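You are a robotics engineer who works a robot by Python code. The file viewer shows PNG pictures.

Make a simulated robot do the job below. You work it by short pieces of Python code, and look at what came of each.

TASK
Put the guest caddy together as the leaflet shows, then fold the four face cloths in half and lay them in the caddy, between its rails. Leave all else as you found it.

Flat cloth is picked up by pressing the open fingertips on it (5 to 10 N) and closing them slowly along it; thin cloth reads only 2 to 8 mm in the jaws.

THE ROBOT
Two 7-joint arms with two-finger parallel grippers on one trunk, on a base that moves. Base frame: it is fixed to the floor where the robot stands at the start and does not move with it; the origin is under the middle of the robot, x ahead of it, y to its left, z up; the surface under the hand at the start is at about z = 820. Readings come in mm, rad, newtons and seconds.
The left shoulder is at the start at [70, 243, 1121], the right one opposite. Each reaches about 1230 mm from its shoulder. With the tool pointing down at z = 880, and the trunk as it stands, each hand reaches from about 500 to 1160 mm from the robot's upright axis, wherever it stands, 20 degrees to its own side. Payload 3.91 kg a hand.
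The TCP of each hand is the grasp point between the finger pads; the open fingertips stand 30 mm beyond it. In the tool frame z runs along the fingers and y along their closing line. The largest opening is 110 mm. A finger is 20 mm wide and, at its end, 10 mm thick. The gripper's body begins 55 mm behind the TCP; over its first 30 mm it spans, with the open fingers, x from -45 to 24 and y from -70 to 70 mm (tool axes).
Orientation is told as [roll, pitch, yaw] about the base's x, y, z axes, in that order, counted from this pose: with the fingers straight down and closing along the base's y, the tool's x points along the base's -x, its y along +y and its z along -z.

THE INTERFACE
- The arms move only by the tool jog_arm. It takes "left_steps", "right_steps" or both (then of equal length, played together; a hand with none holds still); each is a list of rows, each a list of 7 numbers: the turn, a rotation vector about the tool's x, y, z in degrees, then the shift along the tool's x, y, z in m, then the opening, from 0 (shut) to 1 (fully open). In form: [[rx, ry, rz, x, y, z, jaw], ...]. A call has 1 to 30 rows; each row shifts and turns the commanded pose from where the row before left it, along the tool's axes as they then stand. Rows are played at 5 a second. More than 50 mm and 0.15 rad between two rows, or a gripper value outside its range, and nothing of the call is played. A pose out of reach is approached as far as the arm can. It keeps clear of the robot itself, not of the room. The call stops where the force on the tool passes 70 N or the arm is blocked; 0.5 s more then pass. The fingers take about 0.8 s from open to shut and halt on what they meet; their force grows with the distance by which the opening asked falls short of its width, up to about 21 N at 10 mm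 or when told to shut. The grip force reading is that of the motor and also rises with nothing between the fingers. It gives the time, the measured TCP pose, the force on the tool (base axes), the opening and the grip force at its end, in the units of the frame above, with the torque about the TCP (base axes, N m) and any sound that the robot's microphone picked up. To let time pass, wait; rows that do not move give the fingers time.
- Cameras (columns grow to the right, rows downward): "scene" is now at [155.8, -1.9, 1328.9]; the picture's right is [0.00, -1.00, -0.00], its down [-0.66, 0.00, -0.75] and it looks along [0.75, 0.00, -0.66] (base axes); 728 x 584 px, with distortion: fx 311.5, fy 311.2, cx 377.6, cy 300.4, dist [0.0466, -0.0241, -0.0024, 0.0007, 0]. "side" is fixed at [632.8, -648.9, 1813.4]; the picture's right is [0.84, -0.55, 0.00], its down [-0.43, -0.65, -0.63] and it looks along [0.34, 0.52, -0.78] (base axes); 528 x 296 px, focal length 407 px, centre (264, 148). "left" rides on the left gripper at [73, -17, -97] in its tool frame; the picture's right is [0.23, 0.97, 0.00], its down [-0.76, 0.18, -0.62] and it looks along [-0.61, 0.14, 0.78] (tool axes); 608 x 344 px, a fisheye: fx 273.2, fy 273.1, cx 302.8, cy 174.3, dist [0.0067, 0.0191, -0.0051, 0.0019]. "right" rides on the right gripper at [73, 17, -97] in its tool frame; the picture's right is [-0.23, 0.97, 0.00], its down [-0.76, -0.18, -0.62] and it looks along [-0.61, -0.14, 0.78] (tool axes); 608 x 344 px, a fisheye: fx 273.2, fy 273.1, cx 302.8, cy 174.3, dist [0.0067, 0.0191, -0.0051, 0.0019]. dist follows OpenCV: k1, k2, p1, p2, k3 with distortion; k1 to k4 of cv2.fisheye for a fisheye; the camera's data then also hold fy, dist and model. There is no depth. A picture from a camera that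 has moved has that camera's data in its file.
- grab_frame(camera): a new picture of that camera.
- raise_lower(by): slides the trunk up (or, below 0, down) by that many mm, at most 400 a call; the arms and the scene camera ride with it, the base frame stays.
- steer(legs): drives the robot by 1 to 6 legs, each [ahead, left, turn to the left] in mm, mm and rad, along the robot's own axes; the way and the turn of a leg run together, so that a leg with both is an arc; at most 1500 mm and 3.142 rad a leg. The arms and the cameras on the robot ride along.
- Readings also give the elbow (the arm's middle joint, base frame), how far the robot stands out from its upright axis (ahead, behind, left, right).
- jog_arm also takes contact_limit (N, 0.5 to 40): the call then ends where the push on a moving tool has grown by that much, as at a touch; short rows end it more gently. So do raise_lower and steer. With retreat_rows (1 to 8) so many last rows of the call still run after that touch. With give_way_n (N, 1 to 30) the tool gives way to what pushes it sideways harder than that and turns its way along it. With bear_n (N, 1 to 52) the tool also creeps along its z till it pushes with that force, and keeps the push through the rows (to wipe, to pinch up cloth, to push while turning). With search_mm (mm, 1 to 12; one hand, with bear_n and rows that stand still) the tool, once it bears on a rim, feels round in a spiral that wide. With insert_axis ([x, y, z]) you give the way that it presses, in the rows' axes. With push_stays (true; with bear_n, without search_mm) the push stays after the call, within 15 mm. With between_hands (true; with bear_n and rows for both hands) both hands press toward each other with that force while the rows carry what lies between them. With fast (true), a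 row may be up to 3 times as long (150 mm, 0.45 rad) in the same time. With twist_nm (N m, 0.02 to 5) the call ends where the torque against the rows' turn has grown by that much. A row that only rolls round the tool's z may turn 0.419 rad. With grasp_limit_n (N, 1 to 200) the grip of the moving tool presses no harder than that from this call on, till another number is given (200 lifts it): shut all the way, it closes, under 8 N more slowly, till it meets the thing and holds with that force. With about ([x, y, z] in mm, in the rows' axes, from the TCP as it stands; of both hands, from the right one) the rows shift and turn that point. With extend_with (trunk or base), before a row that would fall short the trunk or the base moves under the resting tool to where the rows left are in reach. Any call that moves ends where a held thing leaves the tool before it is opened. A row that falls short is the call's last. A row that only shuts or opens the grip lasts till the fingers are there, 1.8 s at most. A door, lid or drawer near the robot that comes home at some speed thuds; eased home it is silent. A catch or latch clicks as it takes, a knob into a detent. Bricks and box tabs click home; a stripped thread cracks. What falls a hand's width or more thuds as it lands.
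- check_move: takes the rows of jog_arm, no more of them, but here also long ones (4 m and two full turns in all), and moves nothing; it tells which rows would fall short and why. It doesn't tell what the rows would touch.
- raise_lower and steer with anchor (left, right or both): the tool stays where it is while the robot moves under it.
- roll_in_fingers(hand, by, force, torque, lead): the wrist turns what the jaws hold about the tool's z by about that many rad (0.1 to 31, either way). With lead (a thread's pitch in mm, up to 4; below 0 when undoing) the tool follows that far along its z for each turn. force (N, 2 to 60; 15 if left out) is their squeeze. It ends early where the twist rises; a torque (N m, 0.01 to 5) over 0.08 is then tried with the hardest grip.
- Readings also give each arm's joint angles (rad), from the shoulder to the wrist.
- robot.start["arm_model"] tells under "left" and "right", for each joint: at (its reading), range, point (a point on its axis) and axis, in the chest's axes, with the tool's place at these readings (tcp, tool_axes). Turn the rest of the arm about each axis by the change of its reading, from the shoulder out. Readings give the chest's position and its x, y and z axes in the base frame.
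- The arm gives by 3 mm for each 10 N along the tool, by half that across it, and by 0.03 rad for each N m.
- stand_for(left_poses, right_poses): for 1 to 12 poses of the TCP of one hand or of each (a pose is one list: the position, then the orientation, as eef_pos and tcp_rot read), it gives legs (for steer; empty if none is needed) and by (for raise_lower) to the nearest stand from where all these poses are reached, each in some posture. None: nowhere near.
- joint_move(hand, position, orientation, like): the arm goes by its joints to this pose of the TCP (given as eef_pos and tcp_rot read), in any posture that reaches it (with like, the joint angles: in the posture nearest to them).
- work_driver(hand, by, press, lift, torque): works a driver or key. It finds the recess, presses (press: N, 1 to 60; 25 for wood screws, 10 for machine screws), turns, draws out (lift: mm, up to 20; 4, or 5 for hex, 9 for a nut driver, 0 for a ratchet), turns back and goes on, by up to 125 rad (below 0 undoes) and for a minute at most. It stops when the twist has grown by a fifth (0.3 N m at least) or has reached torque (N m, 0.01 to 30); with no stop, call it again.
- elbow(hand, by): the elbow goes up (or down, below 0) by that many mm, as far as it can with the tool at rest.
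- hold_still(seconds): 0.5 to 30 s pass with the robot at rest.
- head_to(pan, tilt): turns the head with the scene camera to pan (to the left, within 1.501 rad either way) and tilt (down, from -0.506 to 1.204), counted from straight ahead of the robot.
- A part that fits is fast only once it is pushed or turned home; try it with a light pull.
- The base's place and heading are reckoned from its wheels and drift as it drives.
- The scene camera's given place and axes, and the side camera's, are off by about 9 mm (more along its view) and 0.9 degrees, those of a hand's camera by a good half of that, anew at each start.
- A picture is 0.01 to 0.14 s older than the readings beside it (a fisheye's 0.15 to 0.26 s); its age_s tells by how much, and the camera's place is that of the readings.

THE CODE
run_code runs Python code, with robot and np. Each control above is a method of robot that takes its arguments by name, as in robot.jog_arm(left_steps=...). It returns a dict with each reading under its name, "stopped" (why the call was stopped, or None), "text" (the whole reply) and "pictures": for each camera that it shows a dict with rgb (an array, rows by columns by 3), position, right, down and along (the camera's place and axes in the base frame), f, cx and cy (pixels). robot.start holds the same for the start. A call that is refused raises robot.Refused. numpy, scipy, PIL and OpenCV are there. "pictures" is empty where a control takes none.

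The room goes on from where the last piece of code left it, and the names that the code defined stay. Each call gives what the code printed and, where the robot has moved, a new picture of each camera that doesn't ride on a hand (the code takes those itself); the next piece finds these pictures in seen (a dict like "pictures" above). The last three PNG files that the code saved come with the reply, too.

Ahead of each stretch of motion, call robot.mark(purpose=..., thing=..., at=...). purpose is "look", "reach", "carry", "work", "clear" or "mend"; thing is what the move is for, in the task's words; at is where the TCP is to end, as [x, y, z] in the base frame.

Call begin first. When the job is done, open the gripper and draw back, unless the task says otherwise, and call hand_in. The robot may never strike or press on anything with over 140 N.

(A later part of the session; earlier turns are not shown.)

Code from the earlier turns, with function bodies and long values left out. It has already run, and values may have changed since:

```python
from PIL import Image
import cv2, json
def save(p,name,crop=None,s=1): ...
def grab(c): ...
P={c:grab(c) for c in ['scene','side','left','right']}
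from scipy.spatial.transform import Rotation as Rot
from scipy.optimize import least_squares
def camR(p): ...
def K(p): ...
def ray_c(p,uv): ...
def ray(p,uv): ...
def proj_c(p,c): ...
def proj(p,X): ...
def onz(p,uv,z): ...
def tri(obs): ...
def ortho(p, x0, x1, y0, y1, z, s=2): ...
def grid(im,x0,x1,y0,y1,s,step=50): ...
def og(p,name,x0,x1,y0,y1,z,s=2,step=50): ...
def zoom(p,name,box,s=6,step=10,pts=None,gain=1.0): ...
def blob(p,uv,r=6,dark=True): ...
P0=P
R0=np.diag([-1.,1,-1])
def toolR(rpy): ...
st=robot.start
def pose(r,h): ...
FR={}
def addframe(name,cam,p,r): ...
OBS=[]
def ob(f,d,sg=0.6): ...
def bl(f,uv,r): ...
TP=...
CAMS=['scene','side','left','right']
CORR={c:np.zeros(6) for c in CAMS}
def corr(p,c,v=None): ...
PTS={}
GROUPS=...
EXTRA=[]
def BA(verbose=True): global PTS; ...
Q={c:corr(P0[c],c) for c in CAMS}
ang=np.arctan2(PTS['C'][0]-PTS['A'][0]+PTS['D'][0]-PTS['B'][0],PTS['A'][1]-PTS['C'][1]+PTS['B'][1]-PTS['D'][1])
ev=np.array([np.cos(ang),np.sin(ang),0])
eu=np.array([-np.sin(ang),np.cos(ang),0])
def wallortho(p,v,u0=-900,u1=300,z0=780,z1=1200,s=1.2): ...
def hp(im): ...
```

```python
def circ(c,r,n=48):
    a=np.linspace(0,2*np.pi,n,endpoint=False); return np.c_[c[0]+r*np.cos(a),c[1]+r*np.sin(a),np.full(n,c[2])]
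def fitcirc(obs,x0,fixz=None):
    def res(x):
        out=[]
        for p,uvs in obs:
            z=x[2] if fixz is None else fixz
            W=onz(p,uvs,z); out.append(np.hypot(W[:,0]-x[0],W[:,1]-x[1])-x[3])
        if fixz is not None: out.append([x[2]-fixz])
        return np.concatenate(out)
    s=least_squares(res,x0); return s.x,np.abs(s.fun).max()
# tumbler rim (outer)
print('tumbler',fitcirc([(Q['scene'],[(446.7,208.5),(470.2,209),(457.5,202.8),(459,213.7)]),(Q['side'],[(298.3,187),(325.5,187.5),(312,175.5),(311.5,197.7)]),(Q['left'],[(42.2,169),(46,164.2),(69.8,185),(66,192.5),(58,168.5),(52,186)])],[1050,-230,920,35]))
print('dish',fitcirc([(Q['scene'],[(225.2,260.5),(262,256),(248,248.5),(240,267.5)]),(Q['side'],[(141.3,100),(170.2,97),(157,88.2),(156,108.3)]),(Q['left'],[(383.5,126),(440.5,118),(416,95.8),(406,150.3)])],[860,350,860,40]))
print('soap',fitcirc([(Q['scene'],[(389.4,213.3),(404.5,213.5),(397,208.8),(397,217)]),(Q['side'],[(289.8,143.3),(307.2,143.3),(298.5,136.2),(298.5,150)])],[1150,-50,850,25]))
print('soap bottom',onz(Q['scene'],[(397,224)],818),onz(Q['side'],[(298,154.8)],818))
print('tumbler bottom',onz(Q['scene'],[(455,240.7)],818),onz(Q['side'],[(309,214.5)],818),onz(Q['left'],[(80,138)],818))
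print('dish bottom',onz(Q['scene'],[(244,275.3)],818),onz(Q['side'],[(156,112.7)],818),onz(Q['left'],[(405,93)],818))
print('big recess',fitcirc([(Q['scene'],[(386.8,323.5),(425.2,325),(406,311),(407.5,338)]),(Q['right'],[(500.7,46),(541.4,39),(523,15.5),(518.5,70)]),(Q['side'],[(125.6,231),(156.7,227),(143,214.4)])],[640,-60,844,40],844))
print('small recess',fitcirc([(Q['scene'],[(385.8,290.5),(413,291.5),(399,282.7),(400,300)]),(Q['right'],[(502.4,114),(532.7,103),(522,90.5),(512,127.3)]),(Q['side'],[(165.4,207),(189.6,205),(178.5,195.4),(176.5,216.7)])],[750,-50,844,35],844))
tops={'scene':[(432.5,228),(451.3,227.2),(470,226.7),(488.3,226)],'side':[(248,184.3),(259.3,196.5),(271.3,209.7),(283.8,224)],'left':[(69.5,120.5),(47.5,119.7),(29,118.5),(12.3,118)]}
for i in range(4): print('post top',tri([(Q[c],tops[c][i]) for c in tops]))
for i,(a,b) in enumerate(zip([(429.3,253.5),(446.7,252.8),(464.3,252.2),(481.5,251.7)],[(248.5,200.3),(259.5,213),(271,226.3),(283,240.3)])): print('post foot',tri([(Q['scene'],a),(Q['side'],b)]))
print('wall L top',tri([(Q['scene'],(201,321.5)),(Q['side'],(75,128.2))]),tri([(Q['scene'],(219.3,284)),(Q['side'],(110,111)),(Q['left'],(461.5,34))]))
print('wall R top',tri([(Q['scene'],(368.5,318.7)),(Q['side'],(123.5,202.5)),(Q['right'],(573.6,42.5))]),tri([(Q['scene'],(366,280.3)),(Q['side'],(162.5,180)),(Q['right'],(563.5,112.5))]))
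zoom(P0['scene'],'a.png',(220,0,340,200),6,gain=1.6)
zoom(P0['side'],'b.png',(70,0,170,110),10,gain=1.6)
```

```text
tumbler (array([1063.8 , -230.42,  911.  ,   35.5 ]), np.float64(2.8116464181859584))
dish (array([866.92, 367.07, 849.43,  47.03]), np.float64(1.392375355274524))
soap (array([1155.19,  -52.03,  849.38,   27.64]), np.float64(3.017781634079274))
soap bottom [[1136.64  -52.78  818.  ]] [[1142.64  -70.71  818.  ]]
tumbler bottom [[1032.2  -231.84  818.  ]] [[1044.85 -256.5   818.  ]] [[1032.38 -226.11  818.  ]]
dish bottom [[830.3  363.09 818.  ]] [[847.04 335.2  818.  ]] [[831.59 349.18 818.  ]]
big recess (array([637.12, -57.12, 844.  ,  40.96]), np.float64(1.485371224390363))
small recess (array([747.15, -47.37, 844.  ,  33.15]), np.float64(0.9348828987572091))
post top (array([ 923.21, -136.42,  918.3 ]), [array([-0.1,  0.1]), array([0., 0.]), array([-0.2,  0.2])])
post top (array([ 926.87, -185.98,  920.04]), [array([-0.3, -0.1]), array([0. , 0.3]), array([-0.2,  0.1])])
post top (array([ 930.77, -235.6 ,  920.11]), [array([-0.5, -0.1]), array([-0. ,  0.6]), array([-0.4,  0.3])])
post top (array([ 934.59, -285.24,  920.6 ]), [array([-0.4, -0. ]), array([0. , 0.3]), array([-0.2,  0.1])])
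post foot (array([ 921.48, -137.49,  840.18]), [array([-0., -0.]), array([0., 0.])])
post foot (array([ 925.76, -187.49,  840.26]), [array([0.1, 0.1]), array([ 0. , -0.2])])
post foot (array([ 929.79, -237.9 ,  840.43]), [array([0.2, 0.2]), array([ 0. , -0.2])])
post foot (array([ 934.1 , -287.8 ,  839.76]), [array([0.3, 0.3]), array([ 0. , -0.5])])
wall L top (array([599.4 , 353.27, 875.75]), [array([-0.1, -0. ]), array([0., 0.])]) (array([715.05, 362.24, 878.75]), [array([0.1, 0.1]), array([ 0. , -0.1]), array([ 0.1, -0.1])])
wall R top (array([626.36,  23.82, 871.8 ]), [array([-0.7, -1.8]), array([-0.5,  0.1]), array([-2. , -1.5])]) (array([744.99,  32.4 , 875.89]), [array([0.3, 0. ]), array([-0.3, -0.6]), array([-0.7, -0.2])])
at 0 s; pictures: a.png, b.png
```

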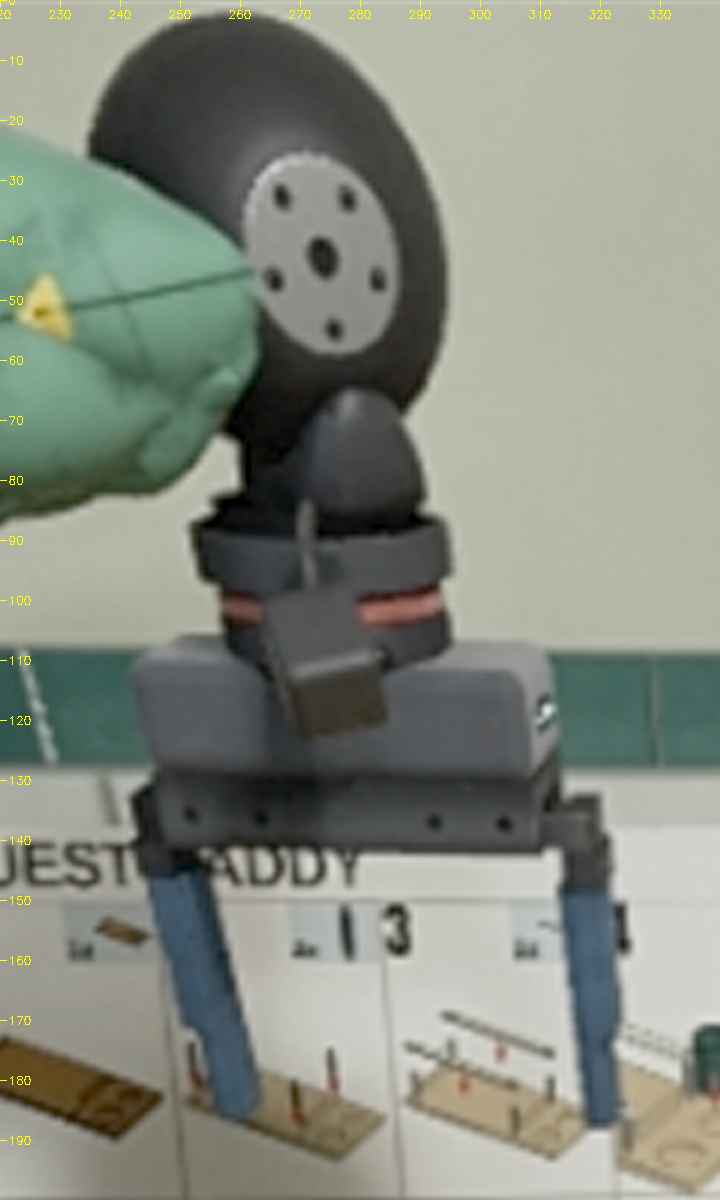

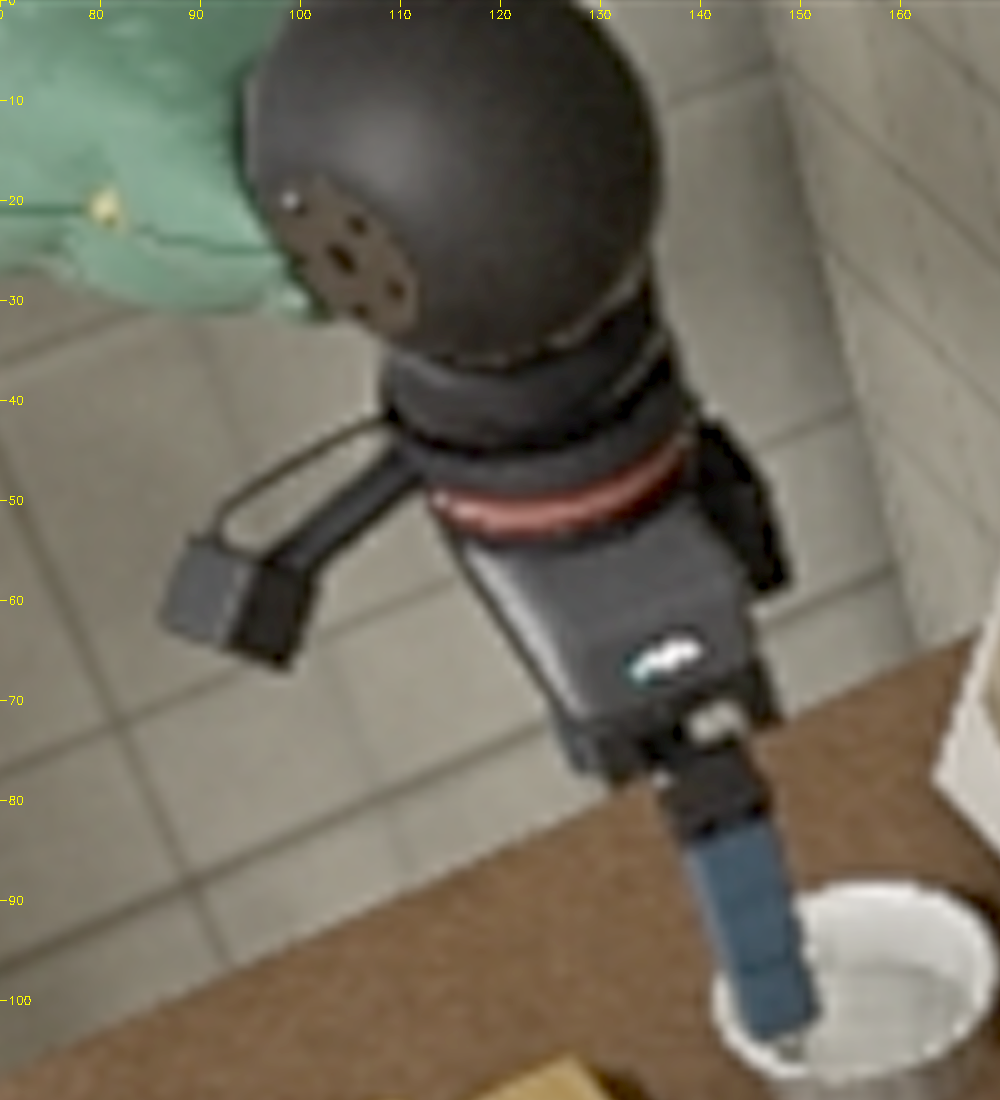

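```python
W=onz(Q['scene'],[(30,570),(75,480),(122,395)],0); print('left wall floor',W,W@eu,W@ev)
print('table corners',onz(Q['scene'],[(105,383)],818)@np.c_[ev,eu],onz(Q['right'],[(37,154)],818)@np.c_[ev,eu])
print('leg feet',onz(Q['scene'],[(245,508),(622,480)],0)@np.c_[ev,eu])
print('leaflet top',tri([(Q['scene'],(358.5,137.5)),(Q['side'],(270.3,65.5))]))
from scipy.spatial.transform import Slerp
from scipy.interpolate import CubicHermiteSpline
LAST=dict(st); JAW={'left':1.0,'right':1.0}; LOG=[]
def cur(h): return pose(LAST,h)
def ori(yaw=0,pitch=0,roll=0):
    # degrees; tool down, tilt about own horizontal axes, then yaw
    return Rot.from_euler('xyz',np.radians([roll,pitch,yaw])).as_matrix()@R0
def rpy(Rm): return Rot.from_matrix(Rm@R0.T).as_euler('xyz')
def dense(p0,Ra,j0,wps,blend=40):
    # wps: list of (pos,R or None,jaw or None); corners rounded by quadratic beziers
    Ps=[np.array(p0,float)];Rs=[Ra];Js=[j0]
    for w in wps:
        Ps.append(np.array(w[0],float)); Rs.append(w[1] if len(w)>1 and w[1] is not None else Rs[-1]); Js.append(w[2] if len(w)>2 and w[2] is not None else Js[-1])
    n=len(Ps)-1; L=[max(np.linalg.norm(Ps[i+1]-Ps[i]),1e-6) for i in range(n)]
    bl_=blend if np.ndim(blend) else [blend]*n
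    b=[0]+[min(bl_[i-1],L[i-1]*(0.5 if i>1 else 0.9),L[i]*(0.5 if i<n-1 else 0.9)) for i in range(1,n)]+[0]
    pts=[];ss=[]
    for i in range(n):
        a0=b[i]/L[i];a1=1-b[i+1]/L[i]
        for t in np.linspace(a0,a1,60): pts.append(Ps[i]+t*(Ps[i+1]-Ps[i])); ss.append(i+t)
        if i<n-1 and b[i+1]>0:
            a2=b[i+1]/L[i+1]; A_=Ps[i]+a1*(Ps[i+1]-Ps[i]); C_=Ps[i+1]+a2*(Ps[i+2]-Ps[i+1])
            for t in np.linspace(0,1,40)[1:-1]:
                pts.append((1-t)**2*A_+2*t*(1-t)*Ps[i+1]+t*t*C_); ss.append((1-t)**2*(i+a1)+2*t*(1-t)*(i+1)+t*t*(i+1+a2))
    ss=np.clip(ss,0,n); sl=Slerp(np.arange(n+1),Rot.from_matrix(Rs))
    return np.array(pts),sl(ss),np.interp(ss,np.arange(n+1),Js)
def cost(d,v,w):
    pts,Rr,J=d
    dl=np.linalg.norm(np.diff(pts,axis=0),axis=1)/v; dr=(Rr[:-1].inv()*Rr[1:]).magnitude()/w
    return np.r_[0,np.cumsum(np.maximum(np.maximum(dl,dr),1e-7))]
def profile(N,ease=True):
    if not ease or N<3: return np.arange(1,N+1)/N
    k=np.arange(N); wv=np.minimum(1,np.minimum((k+1)/2.5,(N-k)/3.0)); return np.cumsum(wv)/wv.sum()
def nrows(c,ease=True):
    N=1
    while np.diff(np.r_[0,profile(N,ease)]).max()*c>1: N+=1
    return N
def torows(p0,Ra,seq):
    rows=[];p=np.array(p0,float);Rm=Ra
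    for q,Rn,j in seq:
        rows.append([*np.degrees(Rot.from_matrix(Rm.T@Rn).as_rotvec()),*((q-p)@Rm/1000),float(np.clip(j,0,1))]); p=q;Rm=Rn
    return [[float(x) for x in r] for r in rows]
def plan(left=None,right=None,v=45,w=0.13,blend=40,N=None,ease=True,hold=0):
    D={h:dense(*cur(h),JAW[h],wp,blend) for h,wp in(('left',left),('right',right)) if wp}
    C={h:cost(D[h],v,w) for h in D}
    N=max([nrows(C[h][-1],ease) for h in D]+[N or 1]); out={}
    for h in D:
        pts,Rr,J=D[h]; s=np.interp(profile(N,ease)*C[h][-1],C[h],np.arange(len(pts)))
        sl=Slerp(np.arange(len(pts)),Rr); s=np.clip(s,0,len(pts)-1); s[-1]=len(pts)-1
        seq=[(np.array([np.interp(x,np.arange(len(pts)),pts[:,k]) for k in range(3)]),sl(x).as_matrix(),np.interp(x,np.arange(len(pts)),J)) for x in s]
        seq+=[seq[-1]]*hold
        out[h+'_steps']=torows(*cur(h),seq)
    return out
def show(r,hs=('left','right')):
    for h in hs: print(h,r[h+'_eef_pos'],np.degrees(r[h+'_tcp_rot']).round(2),'F',r[h+'_contact_force'],'T',r[h+'_ft_torque'],'gap',r[h+'_finger_gap'],r[h+'_gripper_force'],'elb',r[h+'_elbow'])
    ex={k:v for k,v in r.items() if k not in st and k not in('pictures','text')}
    print('t',r['t'],'stopped:',r['stopped'],ex if ex else '')
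def upd(r):
    LAST.update({k:v for k,v in r.items() if k not in('pictures',)}); LOG.append(r); return r
def jog(rows,quiet=False,**kw):
    n=len(next(iter(rows.values())))
    for a in range(0,n,30):
        part={k:v[a:a+30] for k,v in rows.items()}
        r=upd(robot.jog_arm(**part,**kw))
        for k in part: JAW[k[:-6]]=part[k][-1][6]
        if r['stopped']: break
    if not quiet: show(r,[k[:-6] for k in rows])
    return r
def chk(rows):
    n=len(next(iter(rows.values())))
    r=robot.check_move(**{k:v[:30] for k,v in rows.items()}); print(n,'rows:',r['text'][:900])
YAW=np.degrees(ang)
POST=[np.array(p) for p in [(921.8,-137.2),(926.1,-187.0),(930.4,-236.8),(934.6,-286.6)]]
rows=plan(left=[((*POST[0],985),ori(YAW),0.36)]); chk(rows)
rows=plan(left=[((*POST[1],985),ori(YAW),0.36),((*POST[1],890),)]); chk(rows)
for k in 'AB': chk(plan(left=[((*PTS[k][:2],890),ori(YAW),0.36)]))
for k in 'CD': chk(plan(right=[((*PTS[k][:2],890),ori(YAW),0.36)]))
```

```text
left wall floor [[ 312.36 1110.43    0.  ]
 [ 595.2  1146.91    0.  ]
 [ 962.42 1196.04    0.  ]] [1078.72 1090.24 1106.94] [ 408.63  693.58 1063.69]
table corners [[534.73 456.26]] [[  535.54 -1029.18]]
leg feet [[ 558.43  424.51]
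 [ 562.04 -999.96]]
leaflet top (array([1127.83,   68.66, 1082.19]), [array([0.2, 0.2]), array([-0.1, -0.3])])
10 rows: every row is in reach
13 rows: every row is in reach
10 rows: every row is in reach
9 rows: every row is in reach
12 rows: every row is in reach
13 rows: every row is in reach
at 0 s; pictures: scene, side
```

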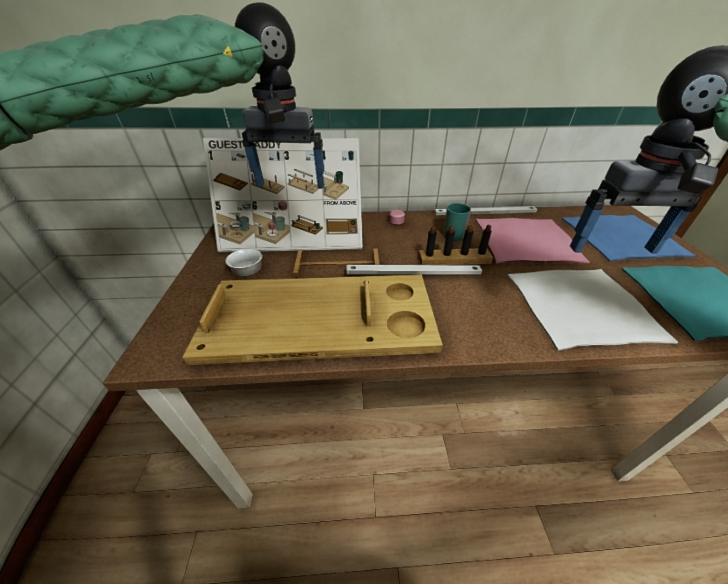

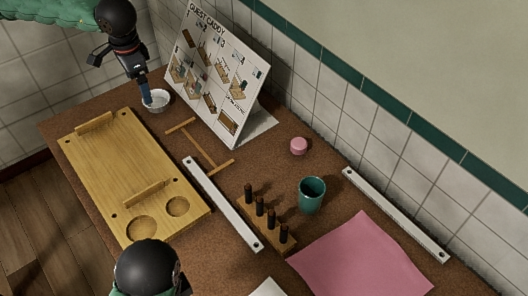

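```python
robot.mark(purpose='reach',thing='post',at=[*POST[0],892])
r=jog(plan(left=[((*POST[0],975),ori(YAW),0.36)]))
print(r['text']); print(list(r['pictures']))
def snap(c,name=None):
    r=robot.grab_frame(camera=c); p=r['pictures'][c]
    if name: addframe(name,c,p,LAST)
    return p
p=snap('left','L1'); q=corr(p,'left')
zoom(p,'a.png',(0,0,608,344),2.5,step=20,pts=proj(q,[(*P_,z) for P_ in POST for z in (840,920)]+[PTS[k] for k in('C','D','r1L','r1R','tFR')]))
s=snap('scene','S1'); zoom(s,'b.png',(190,125,380,260),7,step=0)
```

```text
left [920.3, -136.4, 977.1] [0.11 0.   4.98] F [-0.1, -0.2, -0.1] T [0.03, -0.01, 0.0] gap 39.4 0.0 elb [609.0, 269.0, 1171.0]
t 3.3 stopped: None {"left joints allow a turn about the tool's z of": [0.873, -5.061]}
t: 3.3
left_eef_pos: [920.3, -136.4, 977.1]
left_tcp_rot: [0.002, 0.0, 0.087]
left_contact_force: [-0.1, -0.2, -0.1]
left_ft_torque: [0.03, -0.01, 0.0]
left_finger_gap: 39.4
left_gripper_force: 0.0
left_joint angles: [1.669, 0.117, -1.623, 1.122, -1.473, 1.569, -2.053]
left_elbow: [609.0, 269.0, 1171.0]
right_eef_pos: [618.1, -379.4, 1076.7]
right_tcp_rot: [0.002, 0.004, -0.002]
right_contact_force: [0.1, 0.1, -0.2]
right_ft_torque: [-0.01, 0.01, 0.0]
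right_finger_gap: 110.1
right_gripper_force: 0.0
right_joint angles: [1.937, 1.229, -1.67, 2.122, -1.342, 1.714, -2.236]
right_elbow: [273.0, -740.0, 1194.0]
left joints allow a turn about the tool's z of: [0.873, -5.061]
trunk travel left (down, up): [-566.0, 374.0]
robot x, y, heading: [-3.4, -0.8, 0.001]
stands out: [980.0, 270.0, 350.0, 830.0]
chest position: [11.1, -4.6, 1119.5]
chest axes: [[1.0, 0.0, -0.0099], [0.0, 1.0, 0.0041], [0.0099, -0.0041, 0.9999]]
head pan, tilt: [0.0, 0.714]
[]
at 3 s; pictures: scene, side, a.png, b.png
```

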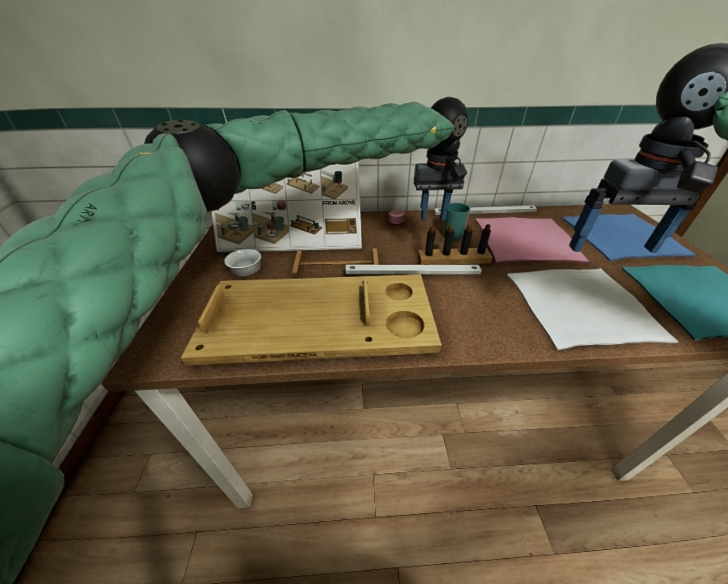

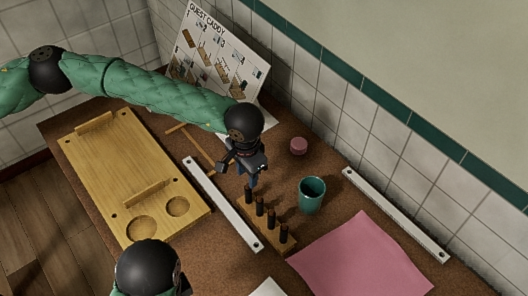

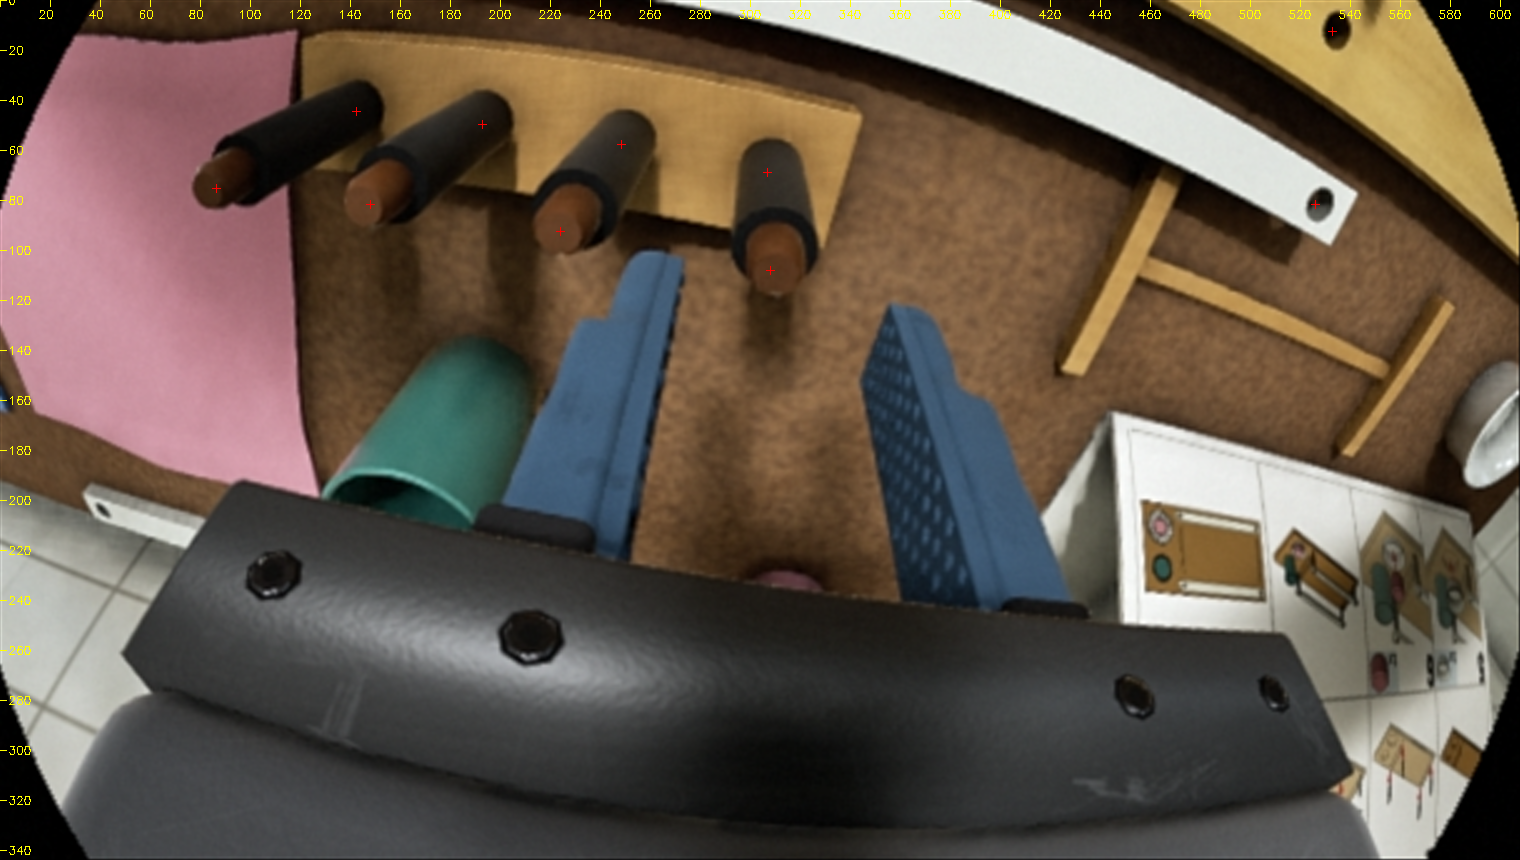

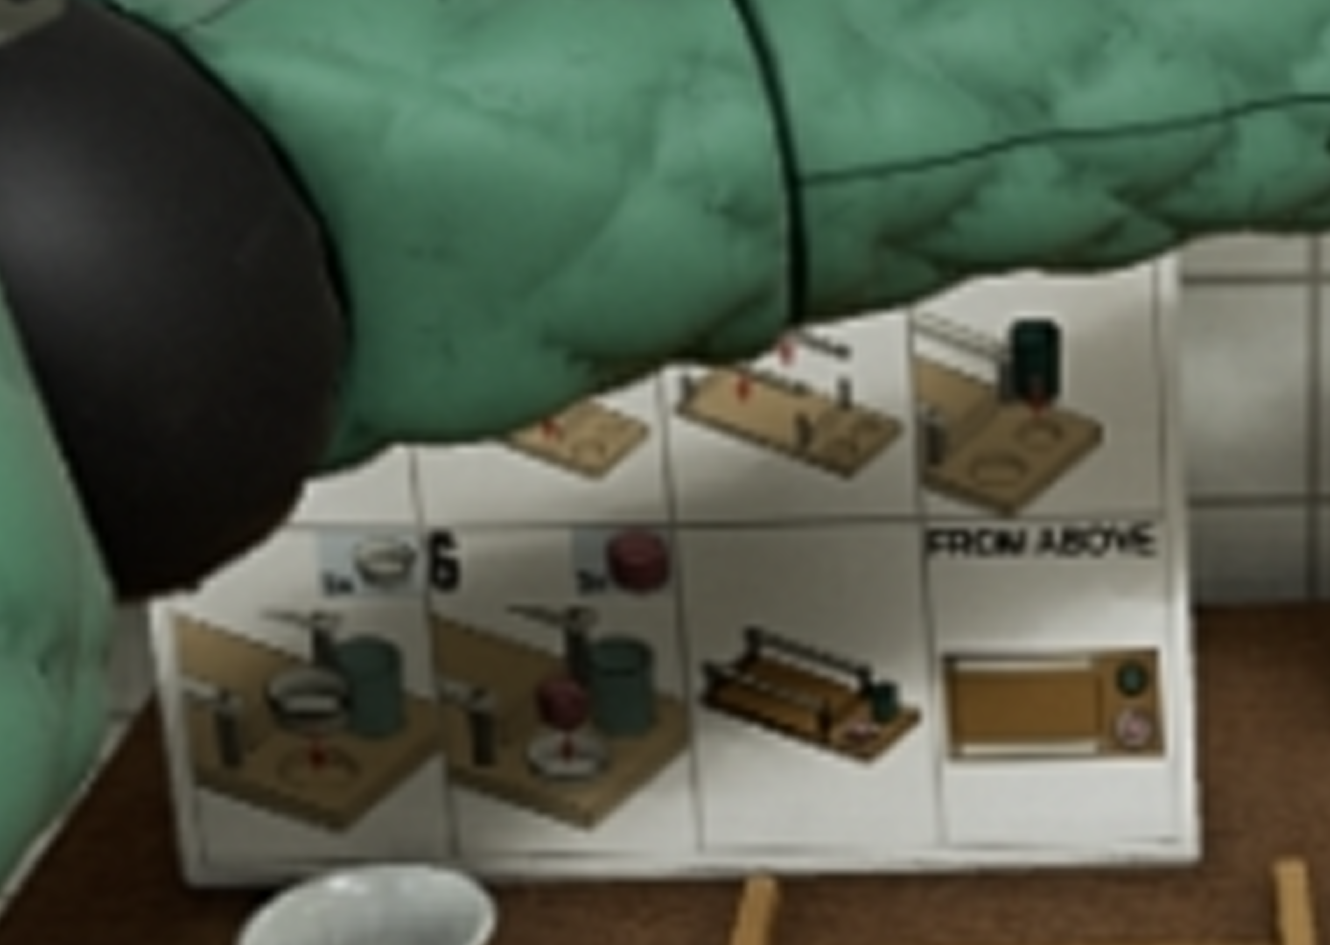

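```python
zoom(p,'a.png',(190,20,380,165),8,gain=1.7)
zoom(p,'b.png',(20,0,230,220),6,gain=1.6)
zoom(p,'c.png',(400,0,608,200),6,gain=1.3)
```

```text
at 3 s; pictures: a.png, b.png, c.png
```

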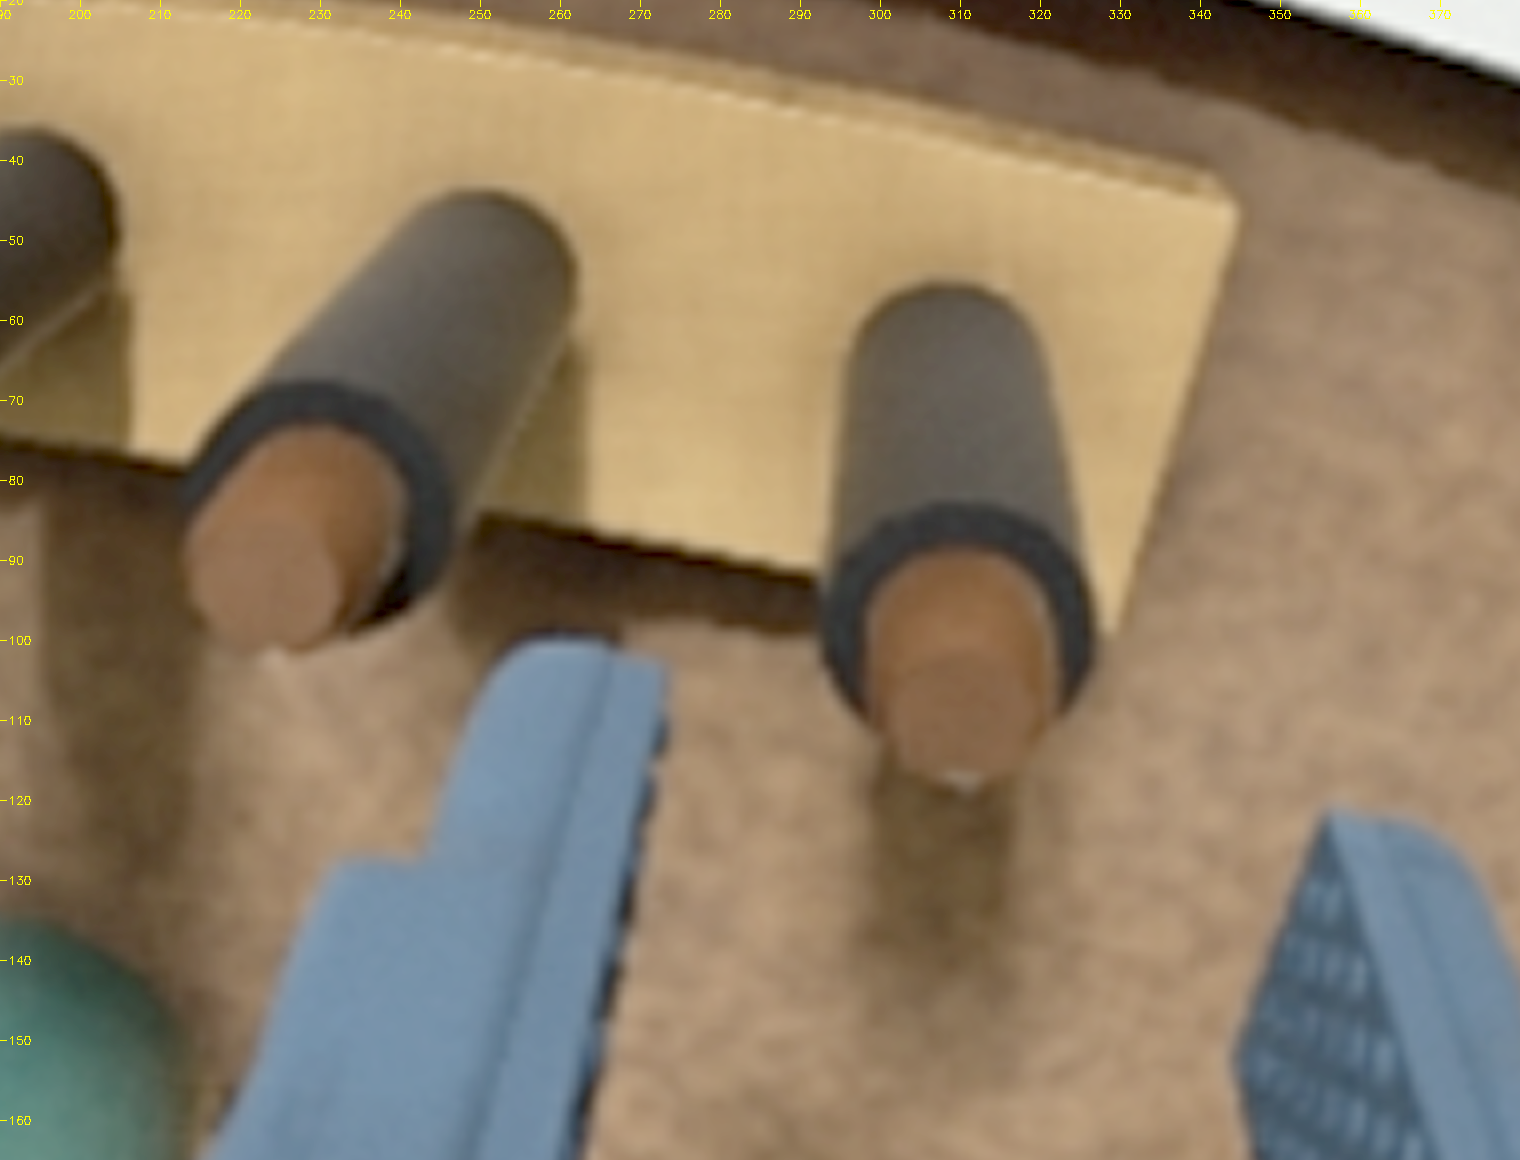

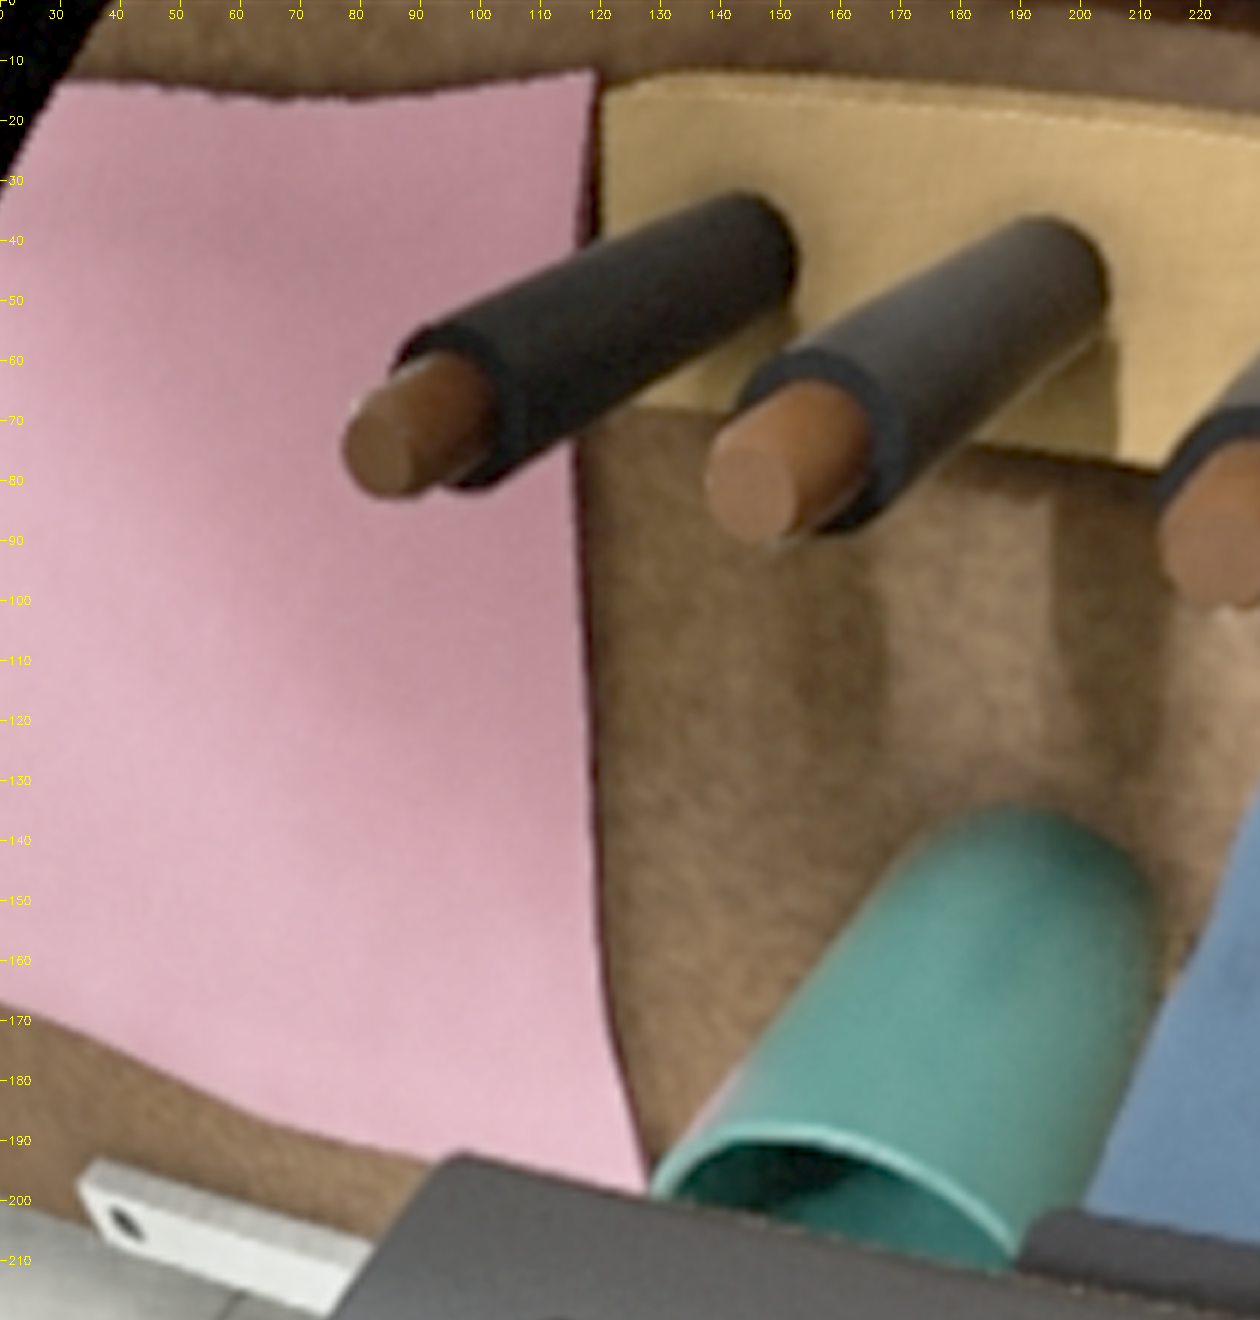

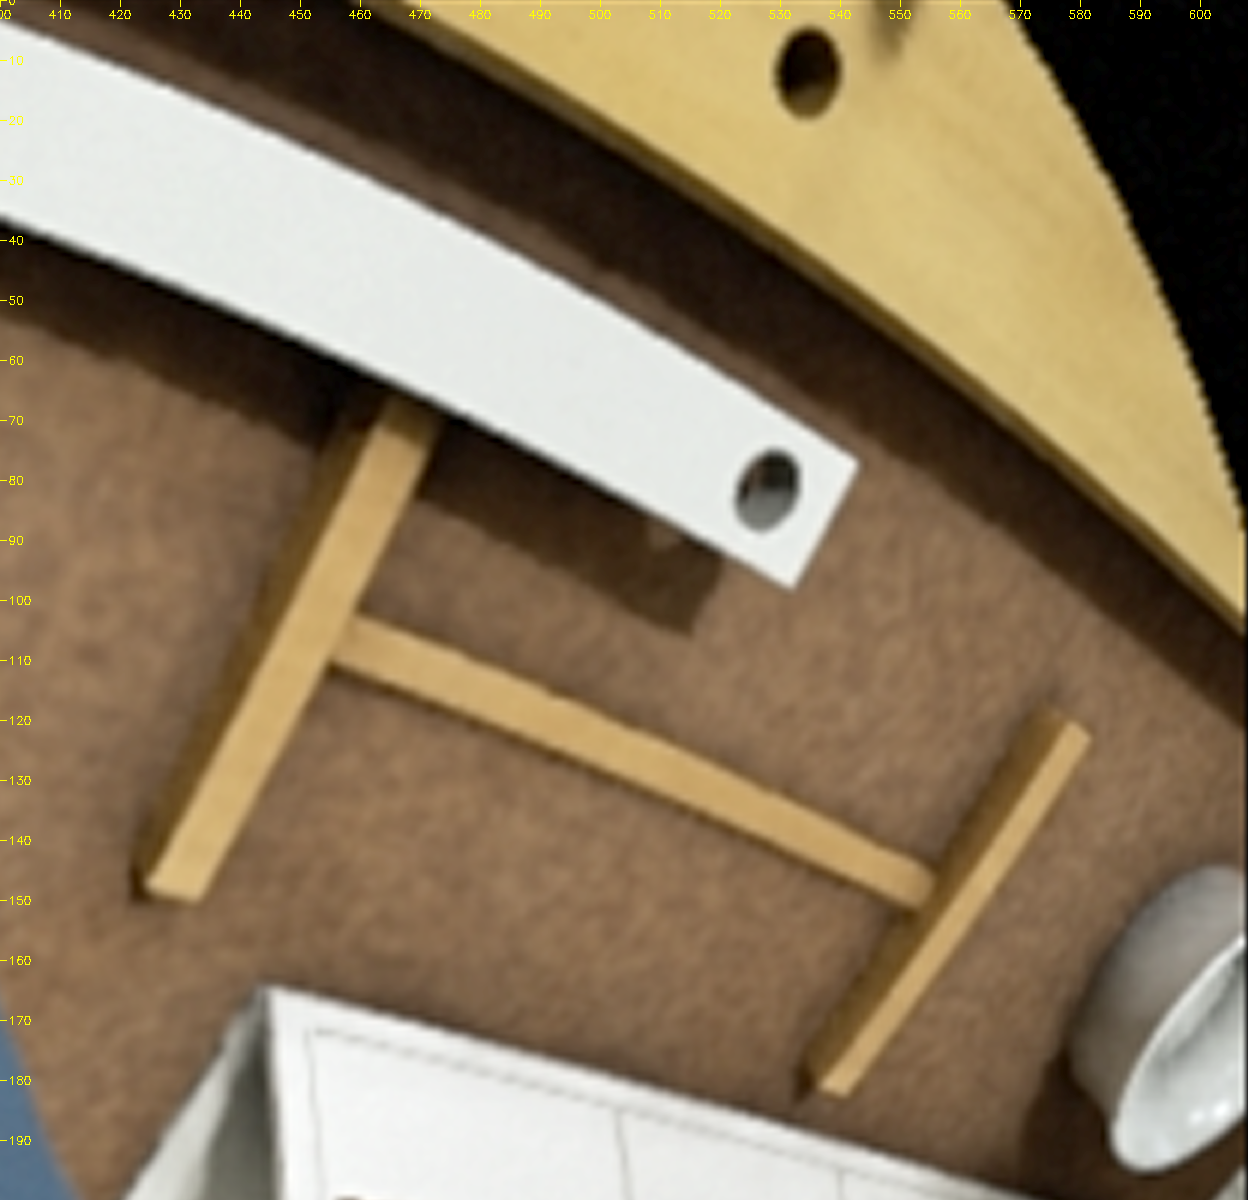

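```python
ob('L1',dict(D=(534.6,12.1),r1L=(528,81.6),r2R=(40.8,203.7)),0.4)
ob('L1',dict(H1=(538.8,182),H2=(580,121.5),H3=(428.3,149.3),lfR=(444.5,164),kNL=(345,45.8),kFL=(329.3,99.7),kNR=(120.3,15.5),pNL=(119.3,11.5)),0.8)
ob('L1',{'p1':(310.3,109.3),'p2':(223.3,93),'p3':(145,81.5),'p4':(83,75.5)},0.5)
ob('L1',{'p1f':(308,68),'p2f':(250,56)},1.0)
for i in range(4):
    ob('scene0',{'p%d'%(i+1):np.add(tops['scene'][i],(0,-0.3))},0.7); ob('side0',{'p%d'%(i+1):tops['side'][i]},0.7); ob('left0',{'p%d'%(i+1):np.add(tops['left'][i],(-0.5,0.3))},0.8)
ob('scene0',{'p1f':(429.3,253.5),'p2f':(446.7,252.8)},0.6); ob('side0',{'p1f':(248.5,200.3),'p2f':(259.5,213)},0.6)
OBS[:]=[o for o in OBS if not(o[0]=='right0' and o[1]=='kNR')]
GROUPS['ptop']=['p1','p2','p3','p4']; GROUPS['rack']=['kNL','kFL','kNR','p1f','p2f']
EXTRA.append(lambda X: np.r_[(X['p1']-X['p1f'])[:2],(X['p2']-X['p2f'])[:2]]/0.7)
BA()
q=corr(p,'left')
for z in(900,902,904,906): print(z,fitcirc([(q,[(292.6,99),(327,100),(310,82.8),(298,110),(322.5,109.7),(298,87.3),(322,88)])],[922,-137,z,10],z),fitcirc([(q,[(298.3,100),(322,100),(310,88.3)])],[922,-137,z,7],z))
print(fitcirc([(q,[(295.8,66),(320.7,66),(308.5,55.3),(299,59),(318,59.5)])],[922,-137,840,10],840))
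print('holeD',fitcirc([(q,[(529,12),(540.2,12),(535,4.8),(534.3,19.6)])],[780,36,844,7],844),'rail hole',fitcirc([(q,[(522.7,83),(533.3,80),(529.3,74.8),(526.8,88.5)])],[841,72,844,7],844.7))
print('rail end',onz(q,[(543.3,77.3),(532.2,98.3)],845.5)@np.c_[ev,eu])
```

```text
cost 35.32296089771127 385
scene [-2.09  0.53 11.88] [ 0.34 -0.25 -1.19] sd [1.39 1.06 0.83] [0.09 0.09 0.05]
side [ 1.73 -0.19 -5.46] [-0.32  0.22  0.06] sd [3.58 4.09 2.52] [0.2  0.18 0.09]
left [-3.42  1.85 10.54] [-0.28 -0.42 -0.21] sd [0.5  0.51 0.76] [0.13 0.07 0.06]
right [ 4.84 -2.06 -5.14] [0.19 0.43 0.16] sd [0.51 0.51 0.81] [0.11 0.06 0.07]
A [562.05 347.51 845.22] [1.08 1.1  0.86]
B [751.04 362.99 845.23] [0.98 0.88 0.86]
C [590.78  19.09 845.18] [0.79 0.84 0.85]
D [779.6   35.73 845.3 ] [0.73 0.66 0.8 ]
H1 [942.27 234.94 831.63] [1.31 1.31 1.55]
H2 [833.07 224.28 831.49] [1.1  1.14 1.41]
H3 [961.67  16.13 831.5 ] [1.48 1.63 2.13]
bNL [ 925.1  -646.04  823.1 ] [2.91 2.37 1.63]
gFL [ 892.78 -661.    823.1 ] [2.73 2.39 1.63]
gFR [ 902.31 -920.75  823.12] [3.13 3.72 1.64]
gNL [ 626.83 -663.32  822.92] [1.53 1.99 1.59]
gNR [ 638.26 -923.38  823.11] [2.2  4.41 1.64]
kFL [ 943.06 -109.61  840.01] [0.97 0.82 1.19]
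kNL [ 892.32 -114.56  839.97] [0.85 0.77 1.18]
kNR [ 910.64 -314.    839.9 ] [0.9  1.02 1.19]
lfR [975.79  55.17 823.24] [1.24 1.17 1.6 ]
p1 [ 920.97 -136.41  923.  ] [0.7  0.55 1.06]
p1f [ 921.05 -136.75  840.02] [0.82 0.72 1.19]
p2 [ 925.34 -186.98  923.09] [0.71 0.56 1.06]
p2f [ 925.18 -186.94  840.01] [0.83 0.71 1.19]
p3 [ 929.36 -237.43  923.11] [0.76 0.7  1.07]
p4 [ 933.7  -287.33  923.18] [0.79 0.9  1.07]
pFL [1175.98 -324.72  823.41] [2.53 1.77 1.59]
pFR [1180.   -586.02  823.39] [2.4  1.91 1.6 ]
pNL [ 910.59 -327.33  822.54] [0.96 0.95 1.33]
pNR [ 915.26 -587.13  823.14] [2.76 2.09 1.62]
r1L [840.73  72.06 846.46] [0.74 0.66 0.84]
r1R [ 869.14 -256.11  831.75] [0.89 0.71 1.13]
r2L [1226.62 -209.73  830.3 ] [2.17 1.2  2.04]
r2R [1253.76 -538.7   831.92] [1.86 1.53 1.68]
tFL [773.86 390.52 845.2 ] [1.33 1.3  0.87]
tFR [ 817.95 -106.32  845.22] [1.09 1.03 0.85]
tNL [535.71 369.49 845.23] [1.52 1.6  0.87]
tNR [ 579.19 -127.36  845.22] [1.11 1.12 0.86]
wFL [ 854.96 -341.57  823.4 ] [1.28 1.07 1.39]
wFR [ 884.04 -602.23  823.27] [2.64 2.15 1.63]
wNL [ 591.85 -366.72  822.92] [1.17 1.02 1.51]
wNR [ 619.91 -625.7   823.  ] [1.44 1.78 1.57]
{'f--': array([ -9.4, -55.4,  30.1]), 'f-+': array([  9.6, -55.6,  29.8]), 'f++': array([ 9.5, 55.4, 29.8]), 'f+-': array([-9.6, 55.5, 30.1]), 'fo': array([ -0., -63.,  29.]), 'S1': array([ 23.2, -45.4, -63.6]), 'S2': array([ 23. , -24.9, -63.5]), 'S3': array([ 22.9,  25.1, -63.5]), 'S4': array([ 22.9,  45.9, -63.3])}
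[]
900 (array([ 924.12, -135.18,  900.  ,   11.27]), np.float64(0.21985996413464903)) (array([ 924.17, -134.96,  900.  ,    7.76]), np.float64(3.684121452351974e-09))
902 (array([ 923.32, -135.48,  902.  ,   11.13]), np.float64(0.2172142109092281)) (array([ 923.38, -135.26,  902.  ,    7.67]), np.float64(3.197442310920451e-14))
904 (array([ 922.53, -135.78,  904.  ,   11.  ]), np.float64(0.21456845759360377)) (array([ 922.58, -135.56,  904.  ,    7.58]), np.float64(1.0810019546170224e-10))
906 (array([ 921.73, -136.08,  906.  ,   10.86]), np.float64(0.21192270345235897)) (array([ 921.78, -135.87,  906.  ,    7.48]), np.float64(1.3322676295501878e-14))
(array([ 920.13, -136.93,  840.  ,   10.52]), np.float64(0.06275889524225597))
holeD (array([779.19,  37.32, 844.  ,   7.36]), np.float64(0.19775507545179227)) rail hole (array([840.58,  74.19, 844.7 ,   7.63]), np.float64(0.038575874217976924))
rail end [[830.81  17.62]
 [857.11  17.58]]
at 3 s; pictures: none, as the robot has not moved
```

```python
POST=[PTS['p%d'%i][:2] for i in(1,2,3,4)]; POST[0]=np.array([921.0,-136.6])
robot.mark(purpose='reach',thing='post',at=[*POST[0],895])
r=jog(plan(left=[((*POST[0],940),ori(YAW)),((*POST[0],895),)],v=30))
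def grip(h,j,n=1,**kw): return jog({h+'_steps':[[0,0,0,0,0,0,j]]*n},**kw)
r=grip('left',0.0)
p=snap('left','L2'); zoom(p,'a.png',(150,20,470,280),4,step=20,gain=1.4)
```

```text
left [921.5, -136.4, 894.6] [0.11 0.11 4.98] F [0.1, -0.4, -0.1] T [0.06, 0.01, 0.0] gap 39.4 0.0 elb [611.0, 267.0, 1132.0]
t 4.6 stopped: None {"left joints allow a turn about the tool's z of": [0.873, -5.061]}
left [920.9, -136.6, 894.7] [0.11 0.11 4.98] F [-0.1, -0.4, 0.0] T [0.02, -0.01, 0.0] gap 21.0 21.1 elb [611.0, 267.0, 1132.0]
t 5.3 stopped: None {'left_mean force': [-0.07, -0.34, -0.04], 'right_mean force': [0.19, -0.19, -0.08], "left joints allow a turn about the tool's z of": [0.873, -5.061]}
at 5 s; pictures: scene, side, a.png
```

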